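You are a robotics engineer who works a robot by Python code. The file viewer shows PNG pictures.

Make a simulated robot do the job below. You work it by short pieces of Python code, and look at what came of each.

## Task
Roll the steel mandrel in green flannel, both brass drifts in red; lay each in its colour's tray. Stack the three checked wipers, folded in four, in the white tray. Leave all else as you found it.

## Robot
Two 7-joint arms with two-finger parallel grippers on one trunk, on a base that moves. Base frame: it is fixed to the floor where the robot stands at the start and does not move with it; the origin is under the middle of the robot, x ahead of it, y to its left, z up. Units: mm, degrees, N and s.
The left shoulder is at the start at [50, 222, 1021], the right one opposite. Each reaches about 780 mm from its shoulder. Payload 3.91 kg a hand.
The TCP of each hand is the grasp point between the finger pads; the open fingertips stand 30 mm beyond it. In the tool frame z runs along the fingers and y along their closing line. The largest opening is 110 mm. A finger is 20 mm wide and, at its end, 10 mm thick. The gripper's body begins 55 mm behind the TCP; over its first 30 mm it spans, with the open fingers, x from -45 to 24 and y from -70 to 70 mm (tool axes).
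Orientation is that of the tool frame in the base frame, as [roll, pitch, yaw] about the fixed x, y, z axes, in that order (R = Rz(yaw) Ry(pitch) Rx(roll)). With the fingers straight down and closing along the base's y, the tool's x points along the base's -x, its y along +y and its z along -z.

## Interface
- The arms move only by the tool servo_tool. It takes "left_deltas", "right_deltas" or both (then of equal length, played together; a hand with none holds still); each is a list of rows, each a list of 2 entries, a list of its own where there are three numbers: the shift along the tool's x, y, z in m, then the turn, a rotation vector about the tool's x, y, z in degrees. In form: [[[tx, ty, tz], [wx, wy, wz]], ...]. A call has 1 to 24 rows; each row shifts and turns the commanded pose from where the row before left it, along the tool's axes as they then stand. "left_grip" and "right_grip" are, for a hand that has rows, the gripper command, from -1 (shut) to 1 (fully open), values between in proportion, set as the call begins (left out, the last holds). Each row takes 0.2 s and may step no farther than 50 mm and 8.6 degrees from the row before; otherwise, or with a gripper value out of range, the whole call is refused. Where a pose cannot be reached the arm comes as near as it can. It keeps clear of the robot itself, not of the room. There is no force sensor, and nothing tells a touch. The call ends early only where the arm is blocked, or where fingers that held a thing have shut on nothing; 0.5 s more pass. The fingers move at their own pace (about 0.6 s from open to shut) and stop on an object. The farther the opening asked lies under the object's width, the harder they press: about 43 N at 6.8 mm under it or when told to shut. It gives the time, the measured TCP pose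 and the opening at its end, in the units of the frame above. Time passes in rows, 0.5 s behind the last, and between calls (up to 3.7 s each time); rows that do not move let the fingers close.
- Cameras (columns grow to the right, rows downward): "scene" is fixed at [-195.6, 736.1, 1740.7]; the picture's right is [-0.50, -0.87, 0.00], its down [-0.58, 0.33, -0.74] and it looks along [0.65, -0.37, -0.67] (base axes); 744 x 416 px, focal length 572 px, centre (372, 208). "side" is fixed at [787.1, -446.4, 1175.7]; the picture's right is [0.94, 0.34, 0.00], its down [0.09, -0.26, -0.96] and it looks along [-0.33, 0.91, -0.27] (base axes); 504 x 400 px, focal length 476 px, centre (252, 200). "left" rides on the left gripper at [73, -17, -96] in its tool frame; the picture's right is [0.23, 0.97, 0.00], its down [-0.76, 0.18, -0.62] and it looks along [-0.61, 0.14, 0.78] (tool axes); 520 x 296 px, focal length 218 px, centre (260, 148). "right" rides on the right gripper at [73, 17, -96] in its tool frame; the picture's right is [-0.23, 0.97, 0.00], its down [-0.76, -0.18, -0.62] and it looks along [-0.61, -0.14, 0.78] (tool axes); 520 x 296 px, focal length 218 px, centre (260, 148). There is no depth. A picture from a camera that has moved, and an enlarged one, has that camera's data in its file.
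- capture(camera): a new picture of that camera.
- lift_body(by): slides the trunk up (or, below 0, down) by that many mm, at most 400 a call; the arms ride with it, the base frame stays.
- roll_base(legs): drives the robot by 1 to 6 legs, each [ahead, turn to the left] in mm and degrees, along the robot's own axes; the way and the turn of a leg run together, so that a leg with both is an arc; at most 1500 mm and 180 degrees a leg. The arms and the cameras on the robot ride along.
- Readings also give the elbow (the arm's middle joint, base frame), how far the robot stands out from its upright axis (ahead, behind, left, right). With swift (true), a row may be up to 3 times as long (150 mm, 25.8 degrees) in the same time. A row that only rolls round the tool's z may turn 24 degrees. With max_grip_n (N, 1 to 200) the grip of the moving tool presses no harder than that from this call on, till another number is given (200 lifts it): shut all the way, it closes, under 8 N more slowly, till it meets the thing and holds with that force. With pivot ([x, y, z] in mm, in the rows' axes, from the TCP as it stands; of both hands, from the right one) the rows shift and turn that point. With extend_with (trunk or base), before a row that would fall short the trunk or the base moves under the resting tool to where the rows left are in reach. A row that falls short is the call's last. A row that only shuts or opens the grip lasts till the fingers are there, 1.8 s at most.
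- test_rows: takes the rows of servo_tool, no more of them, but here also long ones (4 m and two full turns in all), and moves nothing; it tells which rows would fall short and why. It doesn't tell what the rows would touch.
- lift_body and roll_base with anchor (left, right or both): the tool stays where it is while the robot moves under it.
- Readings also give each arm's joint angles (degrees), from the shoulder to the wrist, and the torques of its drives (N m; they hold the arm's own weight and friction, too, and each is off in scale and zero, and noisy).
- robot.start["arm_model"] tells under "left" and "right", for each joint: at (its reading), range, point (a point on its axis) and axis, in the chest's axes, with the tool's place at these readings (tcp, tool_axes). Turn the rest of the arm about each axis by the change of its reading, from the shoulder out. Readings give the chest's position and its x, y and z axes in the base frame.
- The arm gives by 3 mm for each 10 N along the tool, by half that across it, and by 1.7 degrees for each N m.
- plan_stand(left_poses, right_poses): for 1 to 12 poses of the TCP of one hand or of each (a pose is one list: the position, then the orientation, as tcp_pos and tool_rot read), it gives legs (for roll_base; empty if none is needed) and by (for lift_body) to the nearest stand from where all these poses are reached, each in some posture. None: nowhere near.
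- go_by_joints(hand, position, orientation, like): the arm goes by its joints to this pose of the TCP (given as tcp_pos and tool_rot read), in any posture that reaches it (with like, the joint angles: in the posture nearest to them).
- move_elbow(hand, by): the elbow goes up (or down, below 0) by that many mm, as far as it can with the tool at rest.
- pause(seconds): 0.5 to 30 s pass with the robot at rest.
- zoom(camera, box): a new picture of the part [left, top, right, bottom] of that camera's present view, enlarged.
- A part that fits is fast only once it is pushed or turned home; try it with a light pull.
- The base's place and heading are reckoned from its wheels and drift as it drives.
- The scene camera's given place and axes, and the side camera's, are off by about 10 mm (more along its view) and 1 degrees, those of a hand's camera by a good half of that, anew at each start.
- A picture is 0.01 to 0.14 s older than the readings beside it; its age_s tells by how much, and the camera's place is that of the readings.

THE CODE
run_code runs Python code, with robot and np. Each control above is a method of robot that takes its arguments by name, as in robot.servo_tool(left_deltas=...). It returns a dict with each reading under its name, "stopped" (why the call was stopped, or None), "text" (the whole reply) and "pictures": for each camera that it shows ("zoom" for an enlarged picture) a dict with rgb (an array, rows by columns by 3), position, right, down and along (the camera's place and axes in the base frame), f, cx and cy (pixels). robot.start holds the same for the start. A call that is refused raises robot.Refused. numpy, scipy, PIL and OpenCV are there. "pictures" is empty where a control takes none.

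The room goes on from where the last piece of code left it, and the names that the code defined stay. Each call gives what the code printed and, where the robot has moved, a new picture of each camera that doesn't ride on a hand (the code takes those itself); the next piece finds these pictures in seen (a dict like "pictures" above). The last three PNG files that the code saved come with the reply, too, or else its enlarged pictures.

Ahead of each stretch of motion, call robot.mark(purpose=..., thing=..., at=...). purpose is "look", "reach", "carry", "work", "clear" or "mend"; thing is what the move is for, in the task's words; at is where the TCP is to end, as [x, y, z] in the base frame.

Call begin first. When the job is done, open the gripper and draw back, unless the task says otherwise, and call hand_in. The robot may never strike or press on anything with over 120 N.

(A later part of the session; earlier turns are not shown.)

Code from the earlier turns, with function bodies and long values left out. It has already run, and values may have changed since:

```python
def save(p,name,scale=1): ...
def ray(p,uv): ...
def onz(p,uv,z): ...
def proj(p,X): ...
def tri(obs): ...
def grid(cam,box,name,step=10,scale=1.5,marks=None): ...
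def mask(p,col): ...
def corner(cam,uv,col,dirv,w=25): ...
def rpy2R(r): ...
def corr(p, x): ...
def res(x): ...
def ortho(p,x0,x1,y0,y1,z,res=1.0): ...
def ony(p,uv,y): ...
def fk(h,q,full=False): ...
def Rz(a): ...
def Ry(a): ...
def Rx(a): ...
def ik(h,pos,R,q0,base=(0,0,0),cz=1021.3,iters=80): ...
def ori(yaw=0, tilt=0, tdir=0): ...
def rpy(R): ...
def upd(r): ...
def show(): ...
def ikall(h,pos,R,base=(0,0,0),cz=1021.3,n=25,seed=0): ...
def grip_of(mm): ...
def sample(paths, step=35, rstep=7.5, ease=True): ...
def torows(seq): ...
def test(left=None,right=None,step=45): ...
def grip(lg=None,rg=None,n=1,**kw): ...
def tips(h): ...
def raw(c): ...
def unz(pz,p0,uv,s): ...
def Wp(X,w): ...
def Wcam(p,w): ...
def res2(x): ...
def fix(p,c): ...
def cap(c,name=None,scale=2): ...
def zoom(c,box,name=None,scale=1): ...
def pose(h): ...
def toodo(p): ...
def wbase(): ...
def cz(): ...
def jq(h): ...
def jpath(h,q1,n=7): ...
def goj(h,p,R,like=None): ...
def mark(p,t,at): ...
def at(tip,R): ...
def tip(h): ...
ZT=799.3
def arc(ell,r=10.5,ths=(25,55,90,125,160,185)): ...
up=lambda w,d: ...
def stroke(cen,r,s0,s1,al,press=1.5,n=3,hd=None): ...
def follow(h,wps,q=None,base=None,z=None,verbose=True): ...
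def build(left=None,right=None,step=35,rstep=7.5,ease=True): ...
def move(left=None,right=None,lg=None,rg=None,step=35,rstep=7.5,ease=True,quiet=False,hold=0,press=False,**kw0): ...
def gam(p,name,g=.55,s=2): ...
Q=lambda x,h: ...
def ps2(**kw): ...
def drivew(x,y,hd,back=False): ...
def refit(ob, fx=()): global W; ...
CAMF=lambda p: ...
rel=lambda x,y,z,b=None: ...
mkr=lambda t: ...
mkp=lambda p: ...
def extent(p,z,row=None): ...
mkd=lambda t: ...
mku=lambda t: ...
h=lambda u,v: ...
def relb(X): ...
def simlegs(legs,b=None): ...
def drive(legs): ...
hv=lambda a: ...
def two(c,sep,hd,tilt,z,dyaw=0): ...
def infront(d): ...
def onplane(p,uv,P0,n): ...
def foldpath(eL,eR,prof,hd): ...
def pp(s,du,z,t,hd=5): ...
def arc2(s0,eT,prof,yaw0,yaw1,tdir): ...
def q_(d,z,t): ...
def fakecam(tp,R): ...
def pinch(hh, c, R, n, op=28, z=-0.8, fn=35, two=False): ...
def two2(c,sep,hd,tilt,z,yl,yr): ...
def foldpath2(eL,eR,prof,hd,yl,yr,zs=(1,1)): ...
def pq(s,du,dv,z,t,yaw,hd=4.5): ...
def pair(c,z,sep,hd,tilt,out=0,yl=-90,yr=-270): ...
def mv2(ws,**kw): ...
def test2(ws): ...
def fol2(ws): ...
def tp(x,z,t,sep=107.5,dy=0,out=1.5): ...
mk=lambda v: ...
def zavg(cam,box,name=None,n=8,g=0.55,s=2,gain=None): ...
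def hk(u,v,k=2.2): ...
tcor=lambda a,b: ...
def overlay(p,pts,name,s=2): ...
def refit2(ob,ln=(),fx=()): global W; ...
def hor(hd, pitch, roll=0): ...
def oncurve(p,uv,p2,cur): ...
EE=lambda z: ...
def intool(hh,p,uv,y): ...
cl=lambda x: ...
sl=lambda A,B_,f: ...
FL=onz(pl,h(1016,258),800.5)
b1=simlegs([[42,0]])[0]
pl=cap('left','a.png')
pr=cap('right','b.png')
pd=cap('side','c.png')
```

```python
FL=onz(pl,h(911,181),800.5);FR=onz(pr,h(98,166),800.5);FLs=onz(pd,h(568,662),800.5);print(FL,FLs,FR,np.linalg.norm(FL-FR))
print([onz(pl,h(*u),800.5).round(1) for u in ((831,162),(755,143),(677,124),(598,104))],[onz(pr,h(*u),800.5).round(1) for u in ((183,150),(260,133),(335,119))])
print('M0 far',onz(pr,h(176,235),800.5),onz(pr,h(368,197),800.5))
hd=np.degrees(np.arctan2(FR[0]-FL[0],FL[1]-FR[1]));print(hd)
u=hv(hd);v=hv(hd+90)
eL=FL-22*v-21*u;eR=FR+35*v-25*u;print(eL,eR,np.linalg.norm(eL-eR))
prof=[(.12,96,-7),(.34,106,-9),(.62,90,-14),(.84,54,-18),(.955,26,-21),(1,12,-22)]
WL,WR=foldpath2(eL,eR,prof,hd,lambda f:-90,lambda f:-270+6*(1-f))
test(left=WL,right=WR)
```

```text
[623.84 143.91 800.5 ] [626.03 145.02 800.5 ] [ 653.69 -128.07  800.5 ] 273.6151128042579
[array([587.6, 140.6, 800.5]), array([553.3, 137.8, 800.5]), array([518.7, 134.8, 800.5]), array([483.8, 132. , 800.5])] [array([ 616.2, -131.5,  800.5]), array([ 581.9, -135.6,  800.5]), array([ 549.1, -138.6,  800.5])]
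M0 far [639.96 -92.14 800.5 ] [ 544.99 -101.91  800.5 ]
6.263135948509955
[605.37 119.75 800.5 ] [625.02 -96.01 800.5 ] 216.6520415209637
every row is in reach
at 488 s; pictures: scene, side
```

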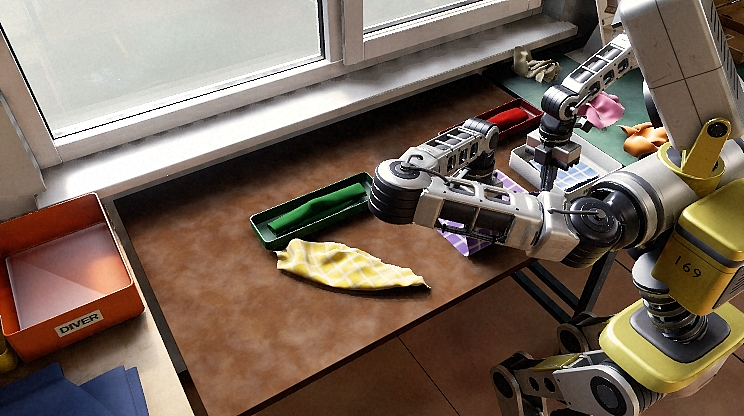

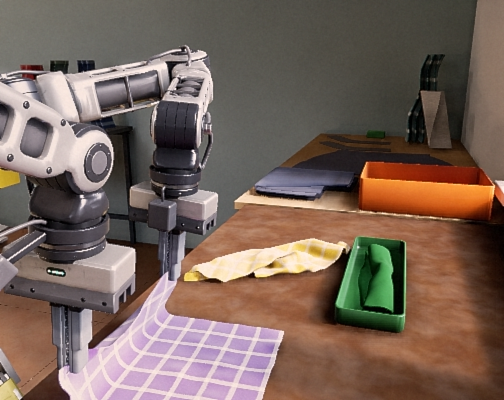

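```python
mark('work','purple checked wiper',WL[-1][0])
move(left=WL,right=WR,step=18,hold=1)
pl=cap('left','a.png');pr=cap('right','b.png');pd=zoom('side',[90,270,330,400],'c.png',2)
```

```text
left tip [605.92 119.97 811.71] err [0.36 0.2  0.48] rot err 0.4 open 1.8 q [  91.   31. -110.   71.  112.  -88.  -50.] el [410.0, 260.0, 1102.0]
right tip [624.62 -96.45 811.75] err [-0.5  -0.43  0.48] rot err 0.2 open 2.0 q [  91.   -1. -116.   48.  -57.   89.  130.] el [446.0, -297.0, 1099.0]
at 491 s; pictures: scene, side, a.png, b.png, c.png
```

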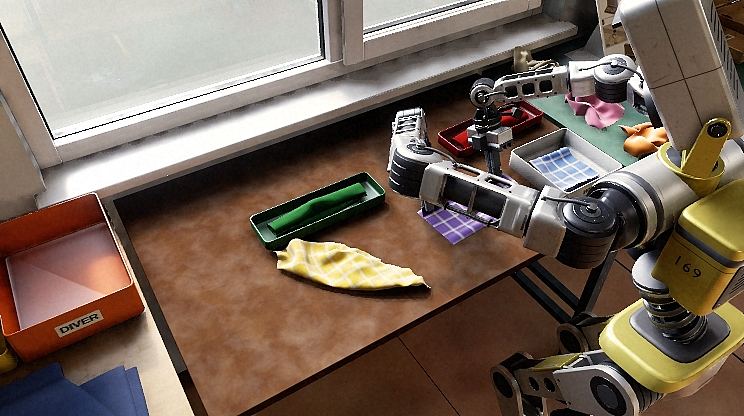

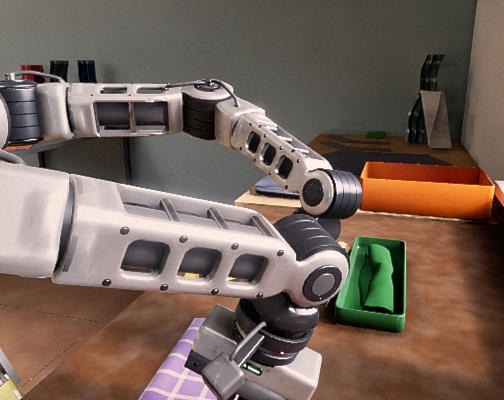

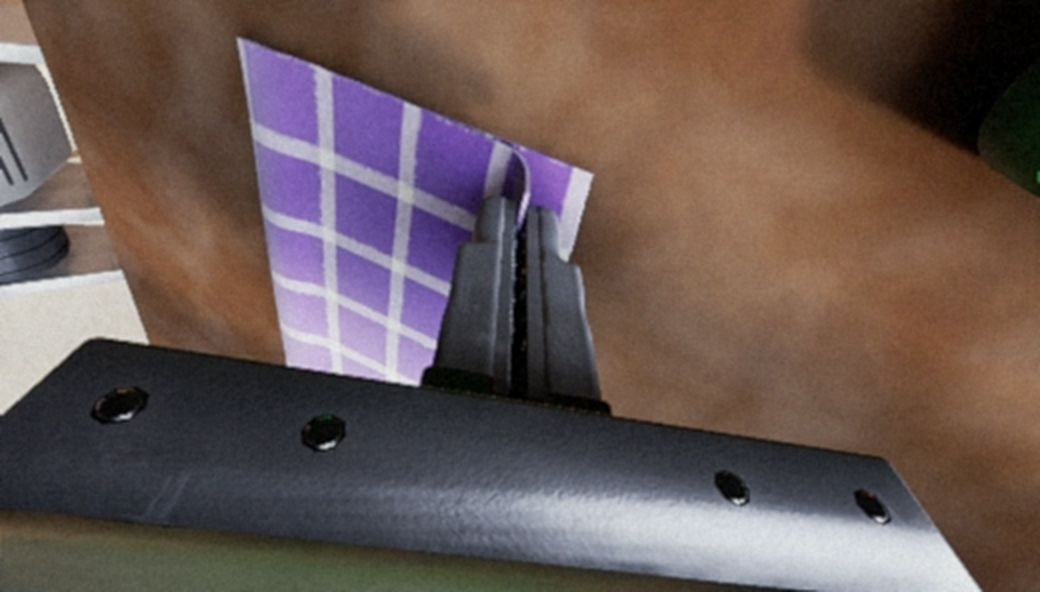

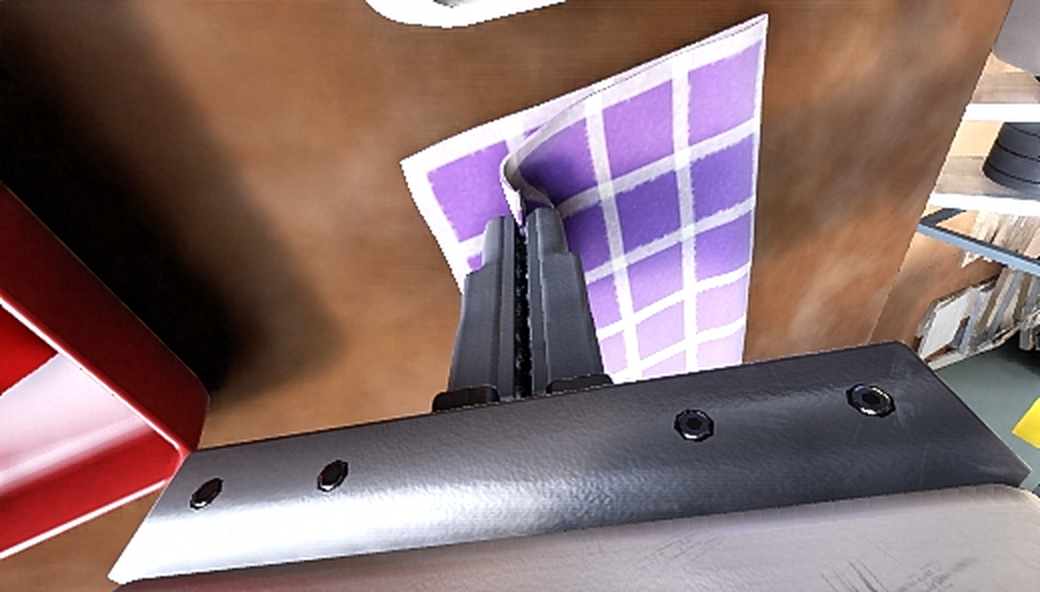

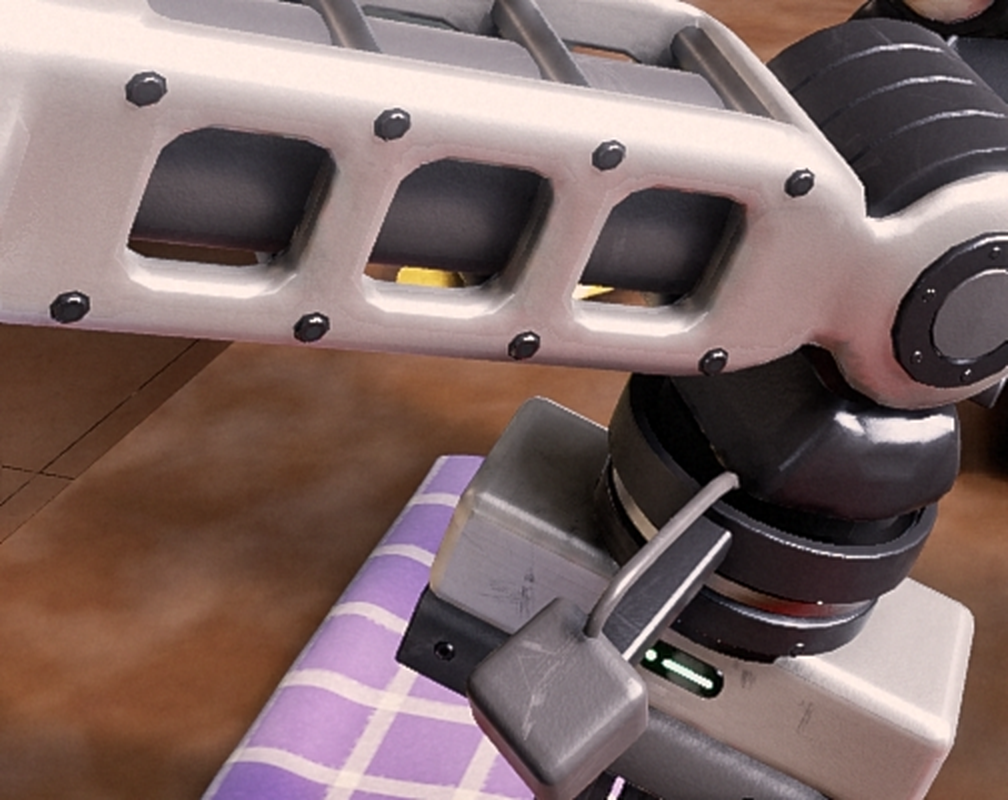

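```python
FL=onz(pl,h(594,174),800.5);FR=onz(pr,h(400,162),800.5);print(FL,FR)
for nm,p,F,uvs in (('L',pl,FL,((503,141),(413,104),(321,67),(237,37))),('R',pr,FR,((594,91),(678,56),(768,13)))):
    print(nm,[((onz(p,h(*q),803)-F)@u).round(1) for q in uvs],[((onz(p,h(*q),803)-F)@v).round(1) for q in uvs])
print((tip('left')-FL)@u,(tip('right')-FR)@u)
zavg('right',[200,40,320,135],'a.png',n=3,s=2.2,g=1.2,gain=1);
```

```text
[620.33 144.34 800.5 ] [ 657.49 -128.    800.5 ]
L [np.float64(-29.5), np.float64(-61.5), np.float64(-96.7), np.float64(-131.5)] [np.float64(0.4), np.float64(1.2), np.float64(1.8), np.float64(1.1)]
R [np.float64(-64.3), np.float64(-95.6), np.float64(-131.3)] [np.float64(-0.7), np.float64(-1.9), np.float64(-4.9)]
-16.98378599013863 -29.23242704799121
at 491 s; pictures: a.png
```

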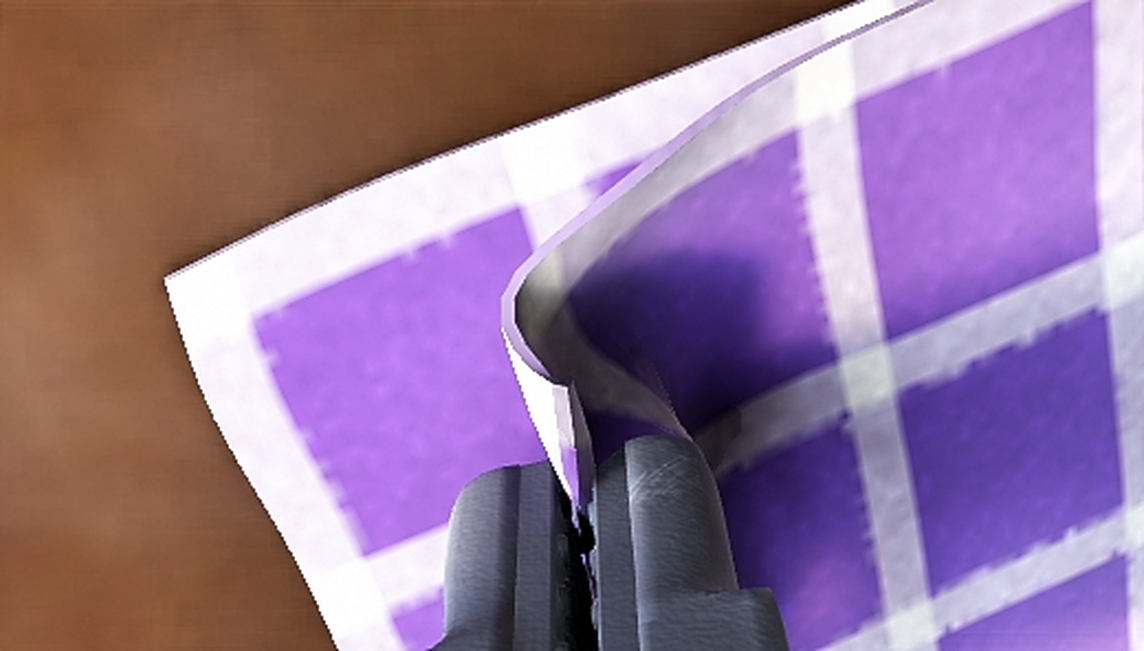

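```python
sL=tip('left');sR=tip('right')
mark('clear','purple checked wiper',sL+[30,0,60])
grip(lg=15,rg=15)
WL=[pq(sL,14,0,13,-22,-90,hd),pq(sL,30,0,24,-18,-90,hd),pq(sL,34,-8,58,-10,-86,hd)]
WR=[pq(sR,14,0,13,-22,-270,hd),pq(sR,30,0,24,-18,-270,hd),pq(sR,34,0,58,-10,-264,hd)]
move(left=WL,right=WR,step=16,quiet=True)
pl=cap('left','a.png');pr=cap('right','b.png')
```

```text
open 14.7 15.0 None
at 493 s; pictures: scene, side, a.png, b.png
```

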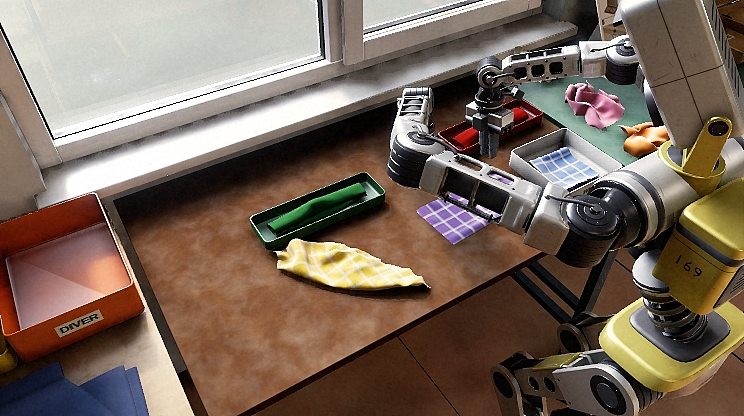

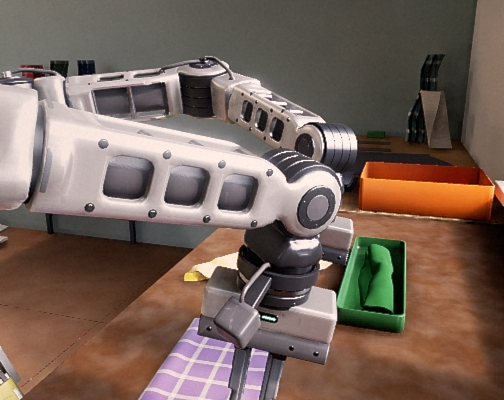

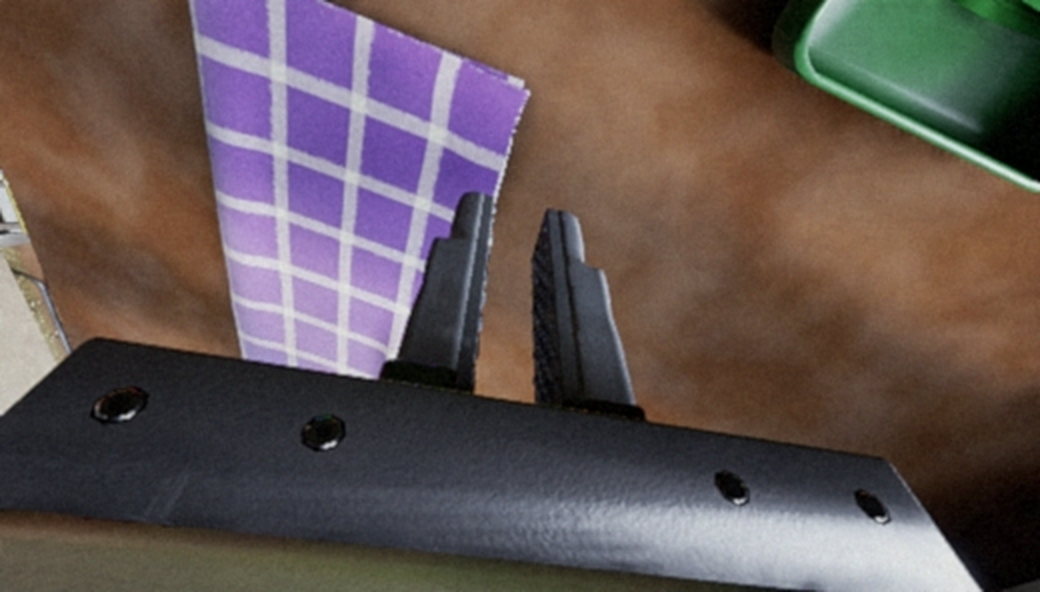

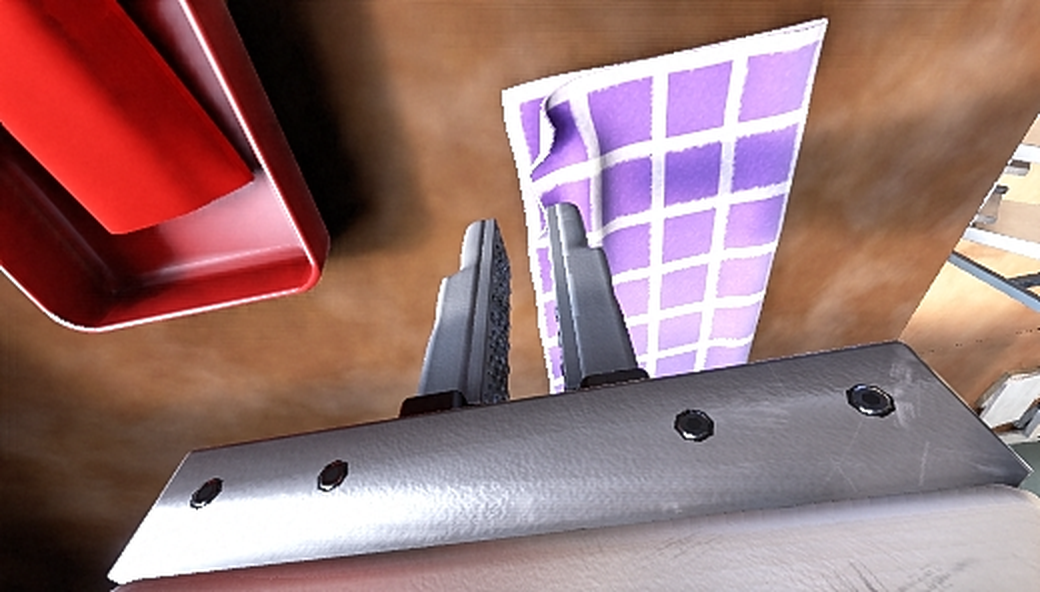

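```python
prz=zavg('right',[235,25,335,125],'a.png',n=3,s=2.2,g=1.4,gain=1)
psz=zavg('scene',[470,150,530,200],'b.png',n=4,s=1.6,g=1,gain=1)
ortho(pr,500,700,-170,30,802,res=.25).save('c.png')
```

```text
at 493 s; pictures: a.png, b.png, c.png
```

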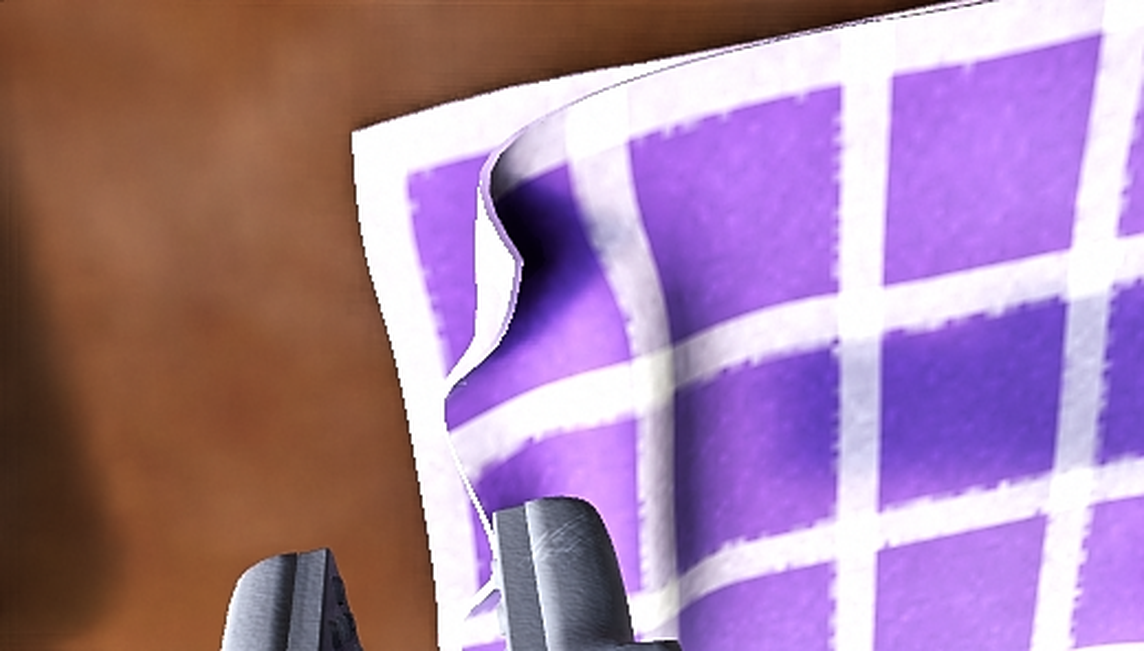

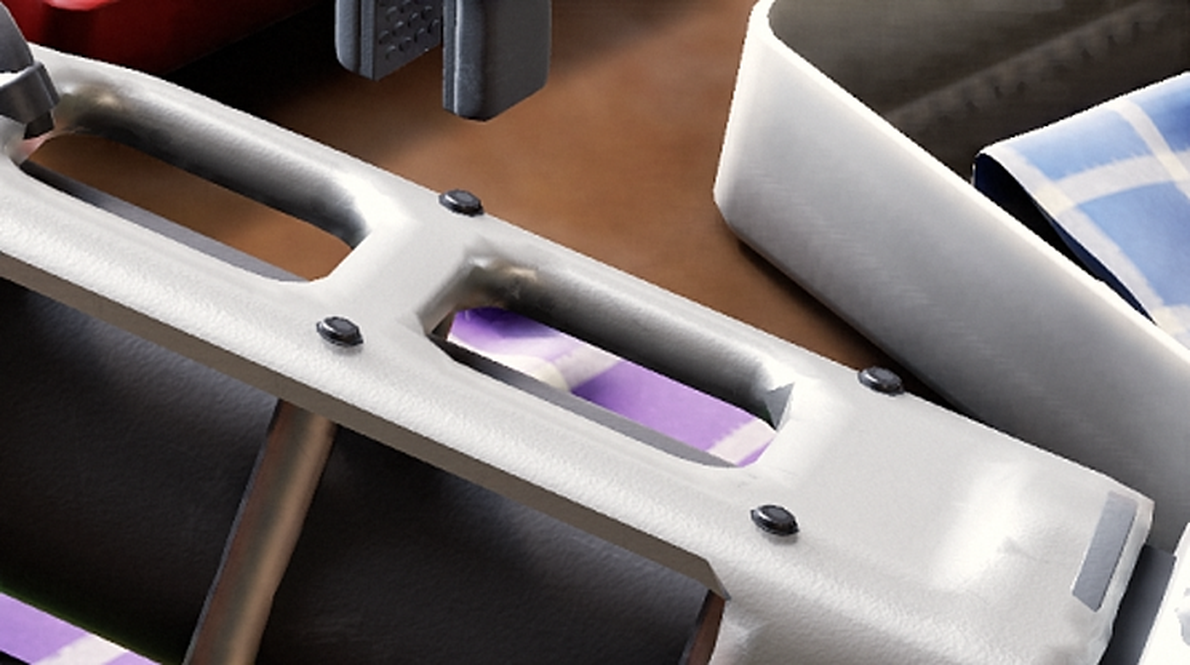

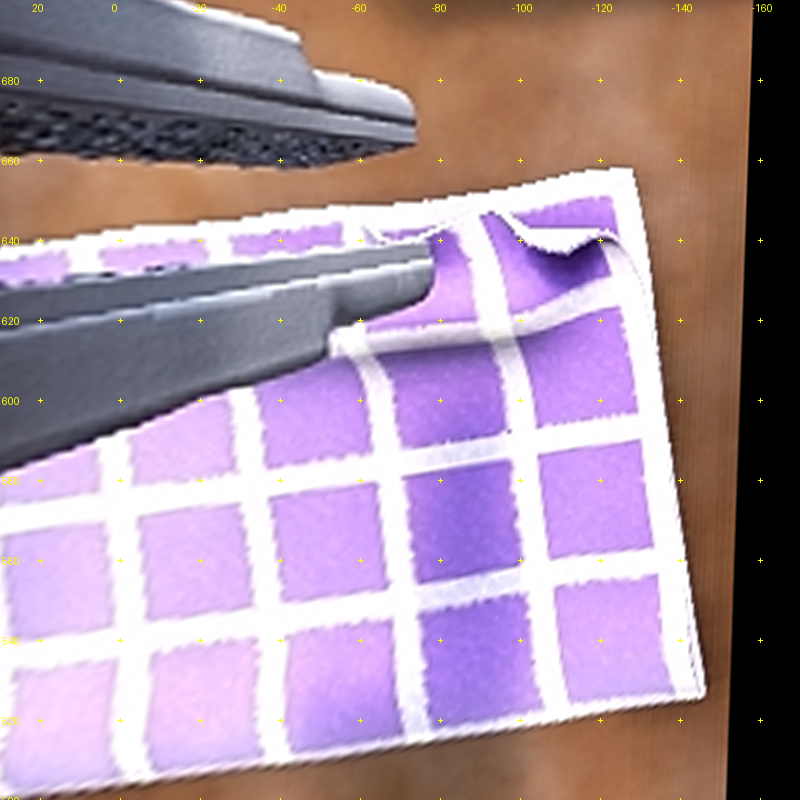

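```python
FR=onz(pr,h(502,90),800.5);NR=onz(pr,h(828,19),802);print(FR,NR)
uu=(FR-NR)*[1,1,0];Lw=np.linalg.norm(uu);uu/=Lw;he=np.degrees(np.arctan2(uu[1],uu[0]))+90;nn=hv(he);print(he,Lw)
ce=(FR+NR)/2+10*nn-0.5*uu
pL,pR=pair(ce,4.5,107.5,he,4,1.5)
tR=pR[0]+30*pR[1][:,2];tL=pL[0]+30*pL[1][:,2];print(tL,tR)
RRs=pR[1];RLs=pL[1]
WR=[at([640,-82,ZT+58],ori(-222,0,0)),at(tR-30*uu+40*nn+[0,0,34],ori(he-272,0,0)),at(tR-28*uu+38*nn+[0,0,6],RRs),at(tR-22*uu+30*nn+[0,0,0.3],RRs),at(tR+2*uu-2*nn,RRs)]
WL=[at([565,95,ZT+66],ori(-55,0,0)),at([500,30,ZT+70],ori(-12,0,0)),at([492,-25,ZT+70],RLs),at([496,-50,ZT+68],RLs),at(tL-6*uu+12*nn+[0,0,56],RLs)]
test(left=WL,right=WR);follow('left',WL);follow('right',WR)
```

```text
[ 657.75 -127.81  800.5 ] [ 525.91 -146.03  802.  ]
97.86617998469792 133.09288523455197
[ 536.72 -134.44  803.8 ] [ 643.21 -119.72  803.8 ]
every row is in reach
   [565.  95. 895.] [ 105.   43. -112.  109.   97.  -75.    5.] 0.0 [ 409.  327. 1157.]
   [500.  30. 899.] [ 107.   36. -112.  121.   96.  -73.   67.] 0.0 [ 430.  298. 1172.]
   [492. -27. 899.] [ 107.   21. -111.  117.   97.  -74.   97.] 0.2 [ 462.  231. 1184.]
   [496. -52. 897.] [ 107.   16. -110.  113.   98.  -74.   98.] 0.0 [ 471.  206. 1182.]
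   [ 529. -126.  890.] [ 103.    2. -108.   95.  101.  -76.   94.] 0.0 [ 486.  133. 1165.]
   [640. -82. 887.] [ 102.    8. -113.   75.  -73.   73.  107.] 0.0 [ 506. -325. 1157.]
   [608. -84. 868.] [  99.   11. -112.   84.  -78.   71.   67.] 0.1 [ 507. -340. 1146.]
   [611. -88. 840.] [  95.   13. -112.   83.  -79.   67.   61.] 0.1 [ 508. -350. 1124.]
   [618. -95. 834.] [  94.   13. -112.   82.  -79.   67.   60.] 0.0 [ 508. -353. 1120.]
   [ 647. -123.  834.] [  94.   16. -112.   77.  -78.   68.   52.] 0.1 [ 506. -366. 1116.]
at 493 s; pictures: scene, side
```

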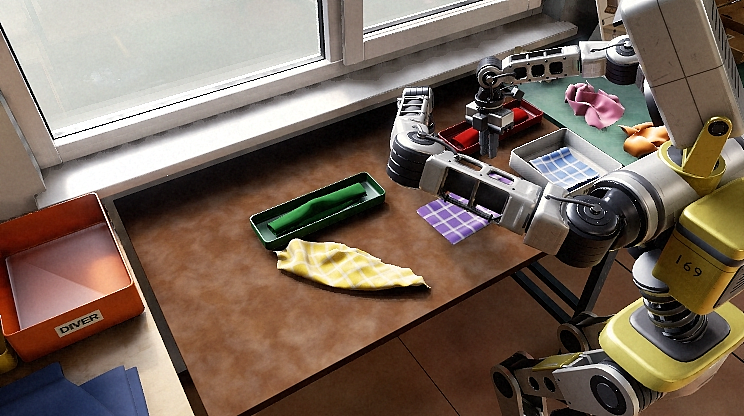

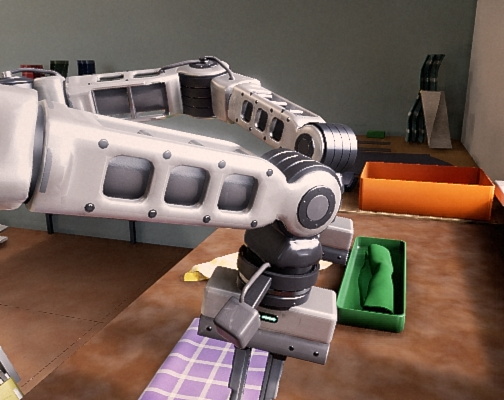

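```python
mark('reach','purple checked wiper',pL[0])
move(left=WL,right=WR,lg=25,rg=28,step=24,rstep=8,hold=1)
pl=cap('left','a.png');pr=cap('right','b.png')
prz=zavg('right',[190,50,340,170],'c.png',n=3,s=2.2,g=1.4,gain=1)
```

```text
left tip [ 529.3  -124.36  858.2 ] err [ 0.36 -1.22 -1.62] rot err 0.6 open 24.9 q [ 104.    2. -109.   94.  102.  -76.   94.] el [437.0, 114.0, 1167.0]
right tip [ 644.99 -120.79  804.49] err [-0.29  0.63  0.68] rot err 0.6 open 27.9 q [  94.   16. -112.   77.  -77.   69.   52.] el [441.0, -382.0, 1116.0]
at 497 s; pictures: scene, side, a.png, b.png, c.png
```

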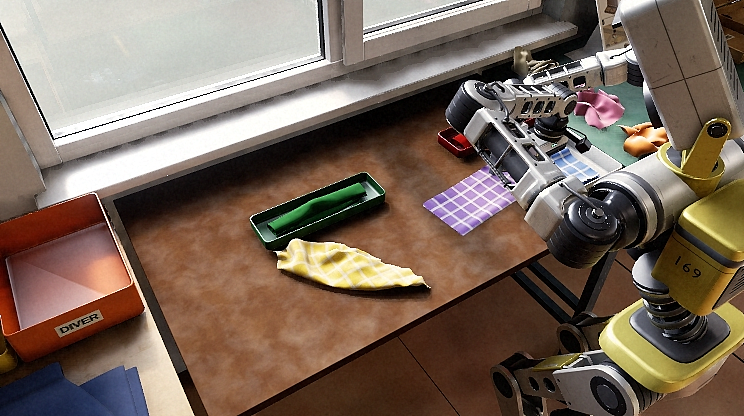

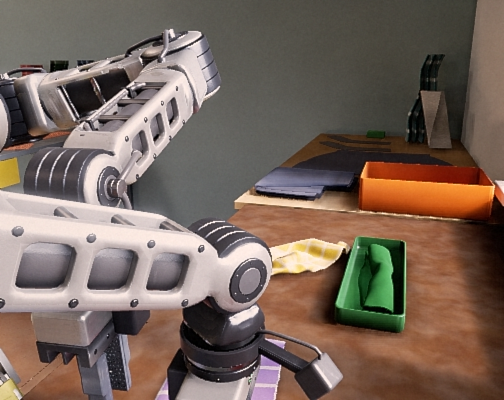

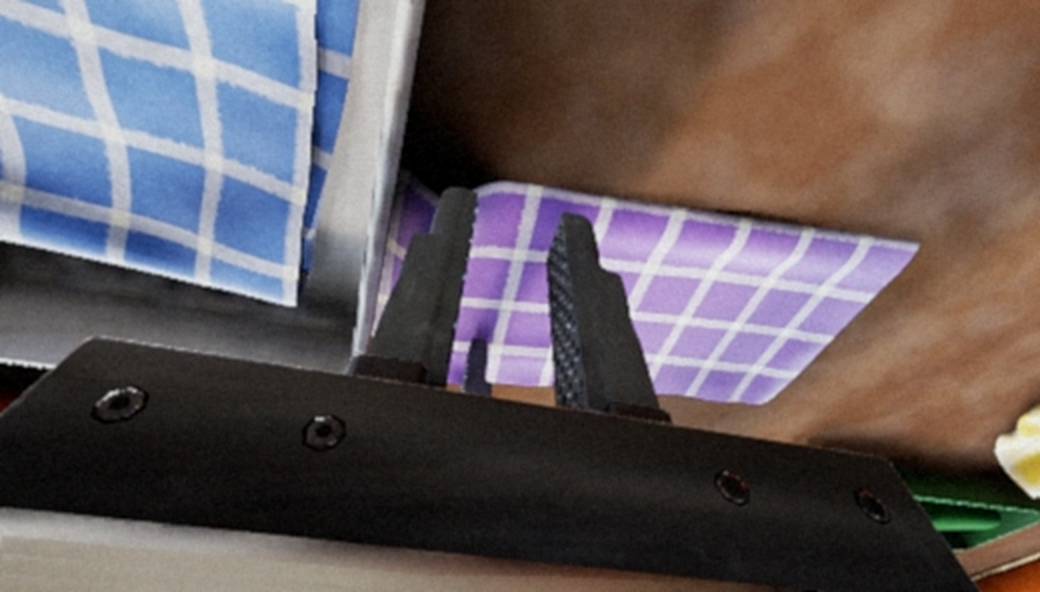

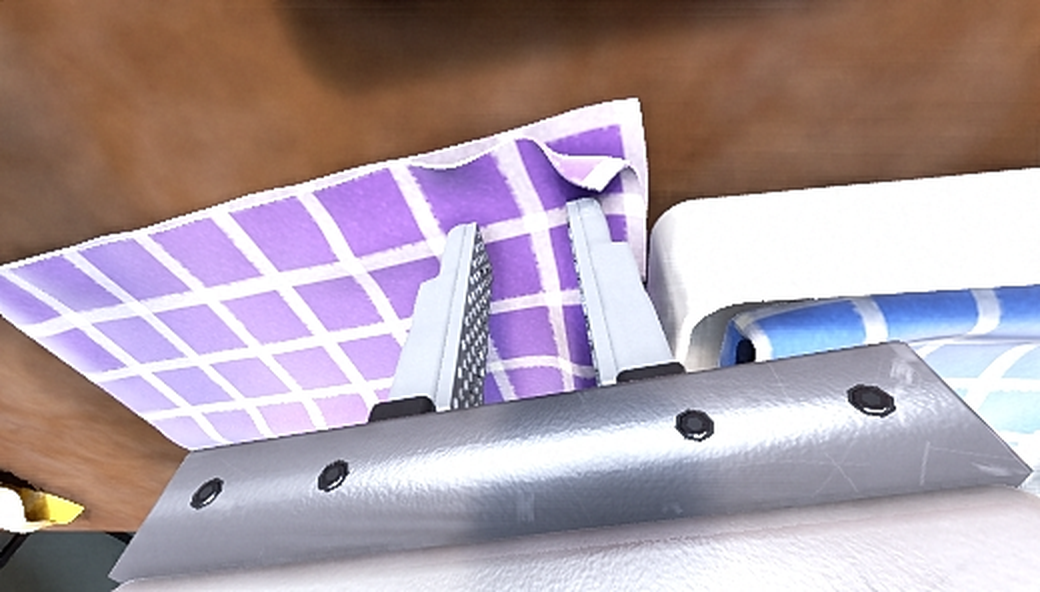

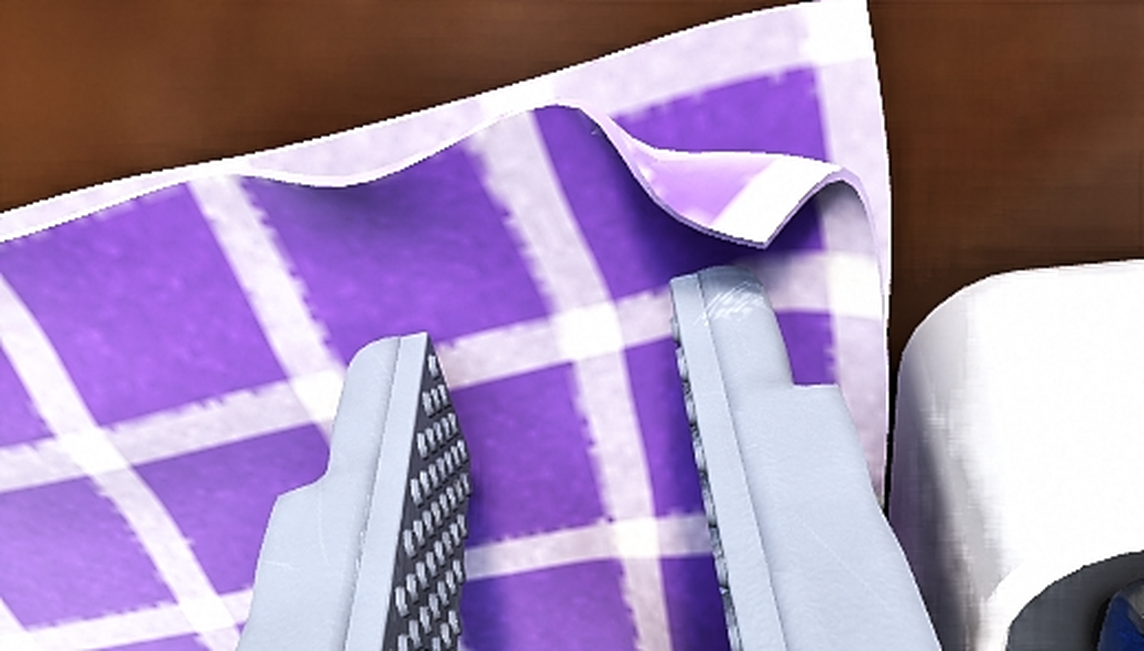

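```python
plz=zavg('left',[170,60,330,210],'a.png',n=8,s=2.2)
FR=onz(pr,h(638,98),800.5);print('FR',FR,'edge',onz(pr,h(646,200),802),onz(pr,h(646,275),802))
print('NR?',onz(pl,h(403,172),803),'crease',[onz(pl,h(*q),803).round(1) for q in ((536,184),(607,197),(680,209),(920,244))],'FL',onz(pl,h(765,403),802))
print('rim',[onz(pl,h(*q),847).round(1) for q in ((424,0),(402,120),(372,290))],'foot',[onz(pl,h(*q),800).round(1) for q in ((424,0),(402,150))],onz(pr,h(652,250),803),onz(pr,h(750,194),800),onz(pr,h(1030,169),800))
ortho(pl,500,720,-220,130,802,res=.35).save('b.png');ortho(pr,500,720,-220,130,802,res=.35).save('c.png')
```

```text
FR [ 686.91 -154.89  800.5 ] edge [ 656.61 -159.87  802.  ] [ 626.61 -162.94  802.  ]
NR? [ 550.11 -163.3   803.  ] crease [array([ 536.6, -108.8,  803. ]), array([531.8, -76.3, 803. ]), array([525.9, -41. , 803. ]), array([501.5,  90.4, 803. ])] FL [639.71 113.05 802.  ]
rim [array([ 481.4, -165.6,  847. ]), array([ 511.8, -164.9,  847. ]), array([ 578.6, -163.1,  847. ])] foot [array([ 488.9, -168.9,  800. ]), array([ 542.3, -165.7,  800. ])] [ 638.12 -163.59  803.  ] [ 655.88 -191.86  800.  ] [ 659.65 -268.05  800.  ]
at 497 s; pictures: a.png, b.png, c.png
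```

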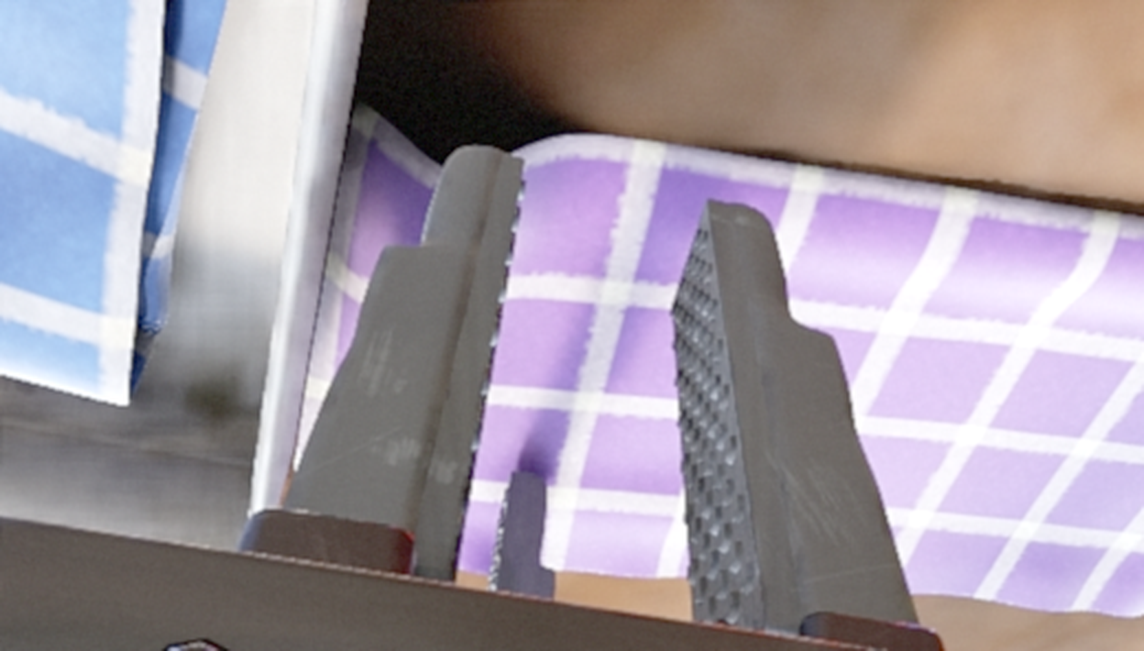

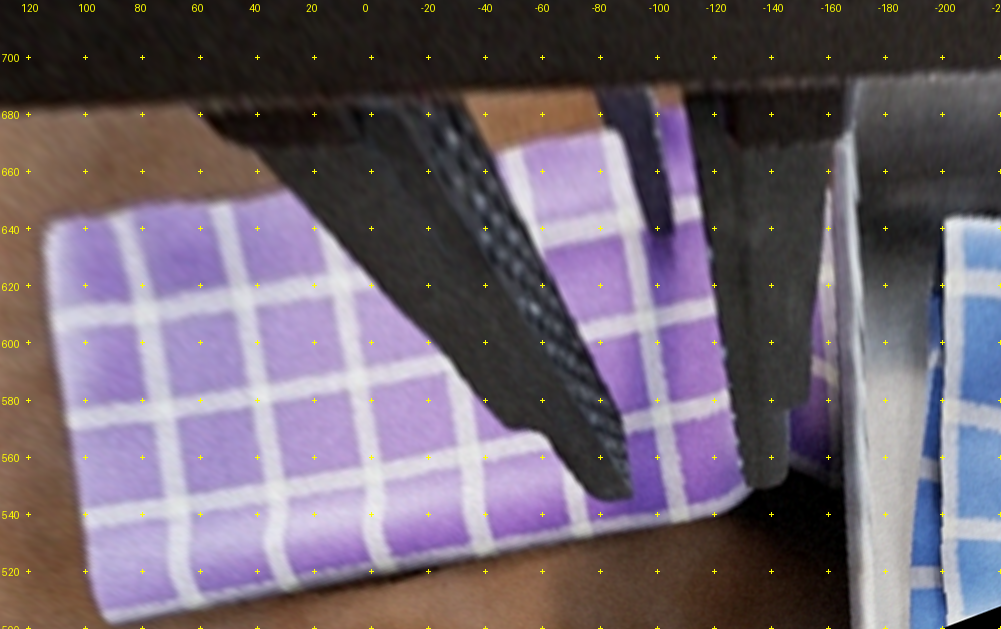

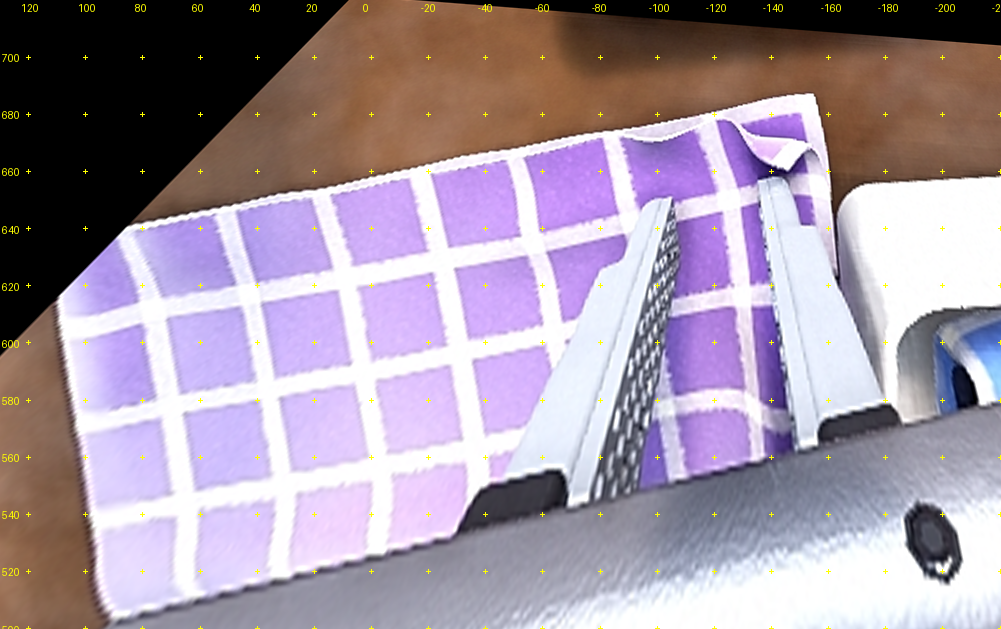

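```python
he=99;uu=hv(9);nn=hv(99)
RLp=pair((0,0),0,100,he,0,8)[0][1]
pLp=np.array([560,-128,ZT])
mark('mend','purple checked wiper',pLp+[0,0,32])
move(left=[at(pLp+[-8,3,32],RLp),at(pLp+[0,0,14],RLp),at(pLp+[0,0,3],RLp)],step=16,press=True)
tR=tip('right');tR[2]=ZT+4.2;RRs=pair((0,0),0,100,he,1,1.5)[1][1]
move(right=[at(tR+31*uu-2*nn,RRs)],step=9,press=True)
pl=cap('left','a.png');pr=cap('right','b.png')
```

```text
left tip [ 560.33 -128.19  803.49] err [ 0.31 -0.1   1.19] rot err 0.2 open 24.9 q [  99.    1. -116.   93.   90.  -65.   98.] el [441.0, 111.0, 1142.0]
right tip [ 675.29 -118.34  803.52] err [-0.61 -0.79  0.01] rot err 0.6 open 27.9 q [  93.   10. -112.   66.  -76.   72.   46.] el [446.0, -354.0, 1109.0]
at 500 s; pictures: scene, side, a.png, b.png
```

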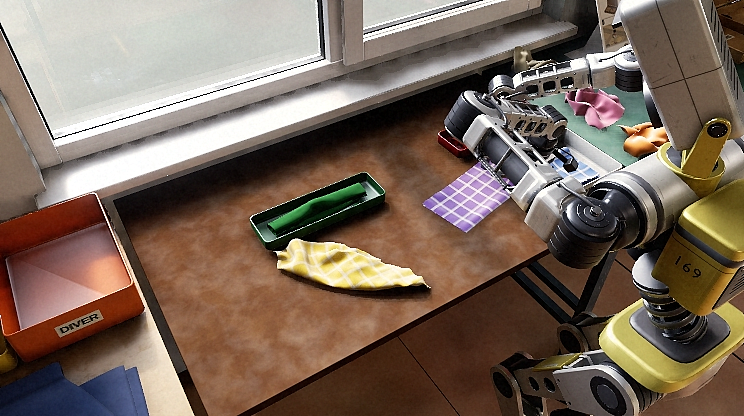

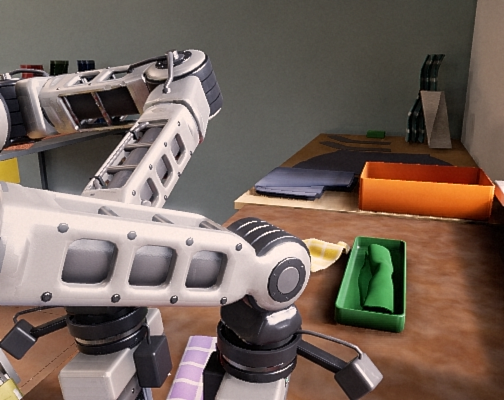

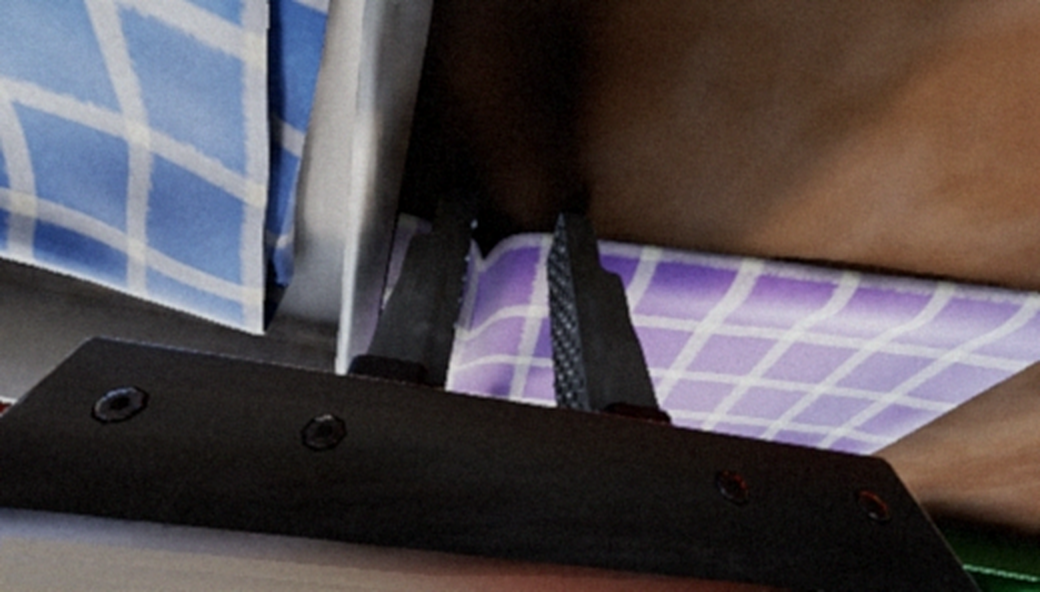

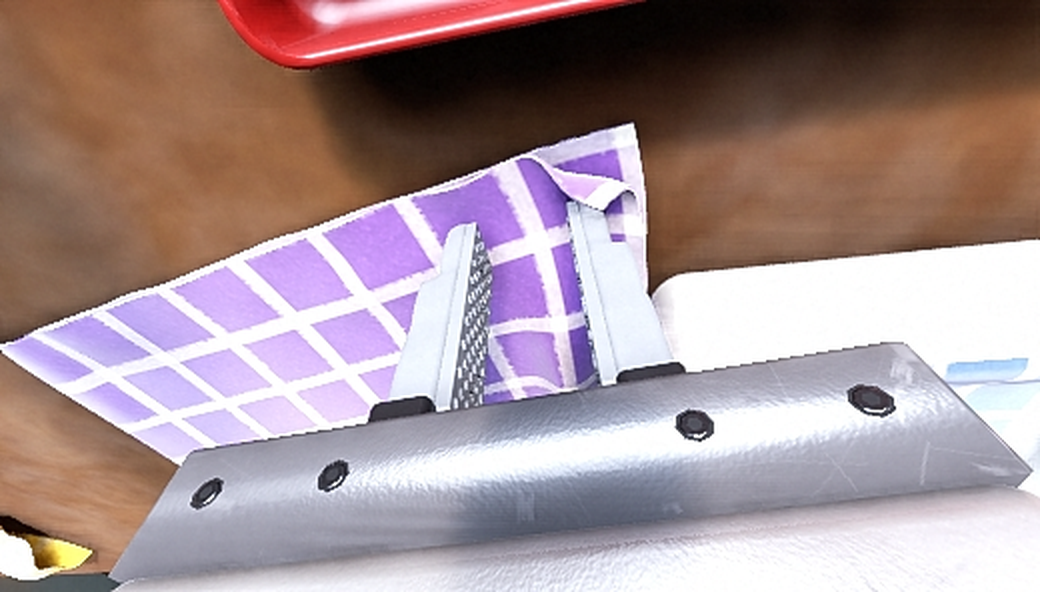

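```python
print('FR',onz(pr,h(634,123),800.5),'crease',[onz(pl,h(*q),803).round(1) for q in ((530,233),(652,247),(752,258),(845,269))])
RLp=pair((0,0),0,100,he,0,1.5)[0][1]
tL=tip('left');tR=tip('right');tR[2]=ZT
pLp=np.array([585,-99,ZT])
mark('mend','purple checked wiper',pLp+[0,0,32])
move(left=[at(tL+[0,4,14],RLp),at(pLp+[-5,-4,19],RLp),at(pLp+[0,0,12],RLp),at(pLp+[0,0,1.2],RLp)],
     right=[at(tR+[0,0,7],RRs),at(tR+3*uu+[0,0,7.5],RRs),at(tR+4*uu+[0,0,7.5],RRs),at(tR+4*uu+[0,0,7.5],RRs)],step=14,press=True)
move(right=[at(tR+16*uu-3*nn+[0,0,7],RRs),at(tR+29*uu-4*nn+[0,0,6],RRs),at(tR+30*uu-4*nn+[0,0,3],RRs)],step=8,press=True)
pl=cap('left','a.png');pr=cap('right','b.png')
```

```text
FR [ 710.39 -152.03  800.5 ] crease [array([ 559.4, -123.1,  803. ]), array([548.6, -84.7, 803. ]), array([539.3, -52.6, 803. ]), array([530.8, -21.9, 803. ])]
left tip [585.84 -98.66 803.12] err [0.66 0.47 2.61] rot err 0.4 open 24.9 q [  97.    6. -114.   86.   98.  -67.   84.] el [442.0, 137.0, 1132.0]
right tip [ 679.11 -118.38  807.02] err [-0.08 -0.71  0.21] rot err 0.2 open 27.9 q [  93.   10. -112.   64.  -76.   73.   45.] el [446.0, -351.0, 1110.0]
right tip [ 705.12 -118.29  802.72] err [-0.37 -0.74  0.41] rot err 0.2 open 27.9 q [  90.    6. -111.   53.  -75.   74.   38.] el [447.0, -331.0, 1098.0]
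at 503 s; pictures: scene, side, a.png, b.png
```

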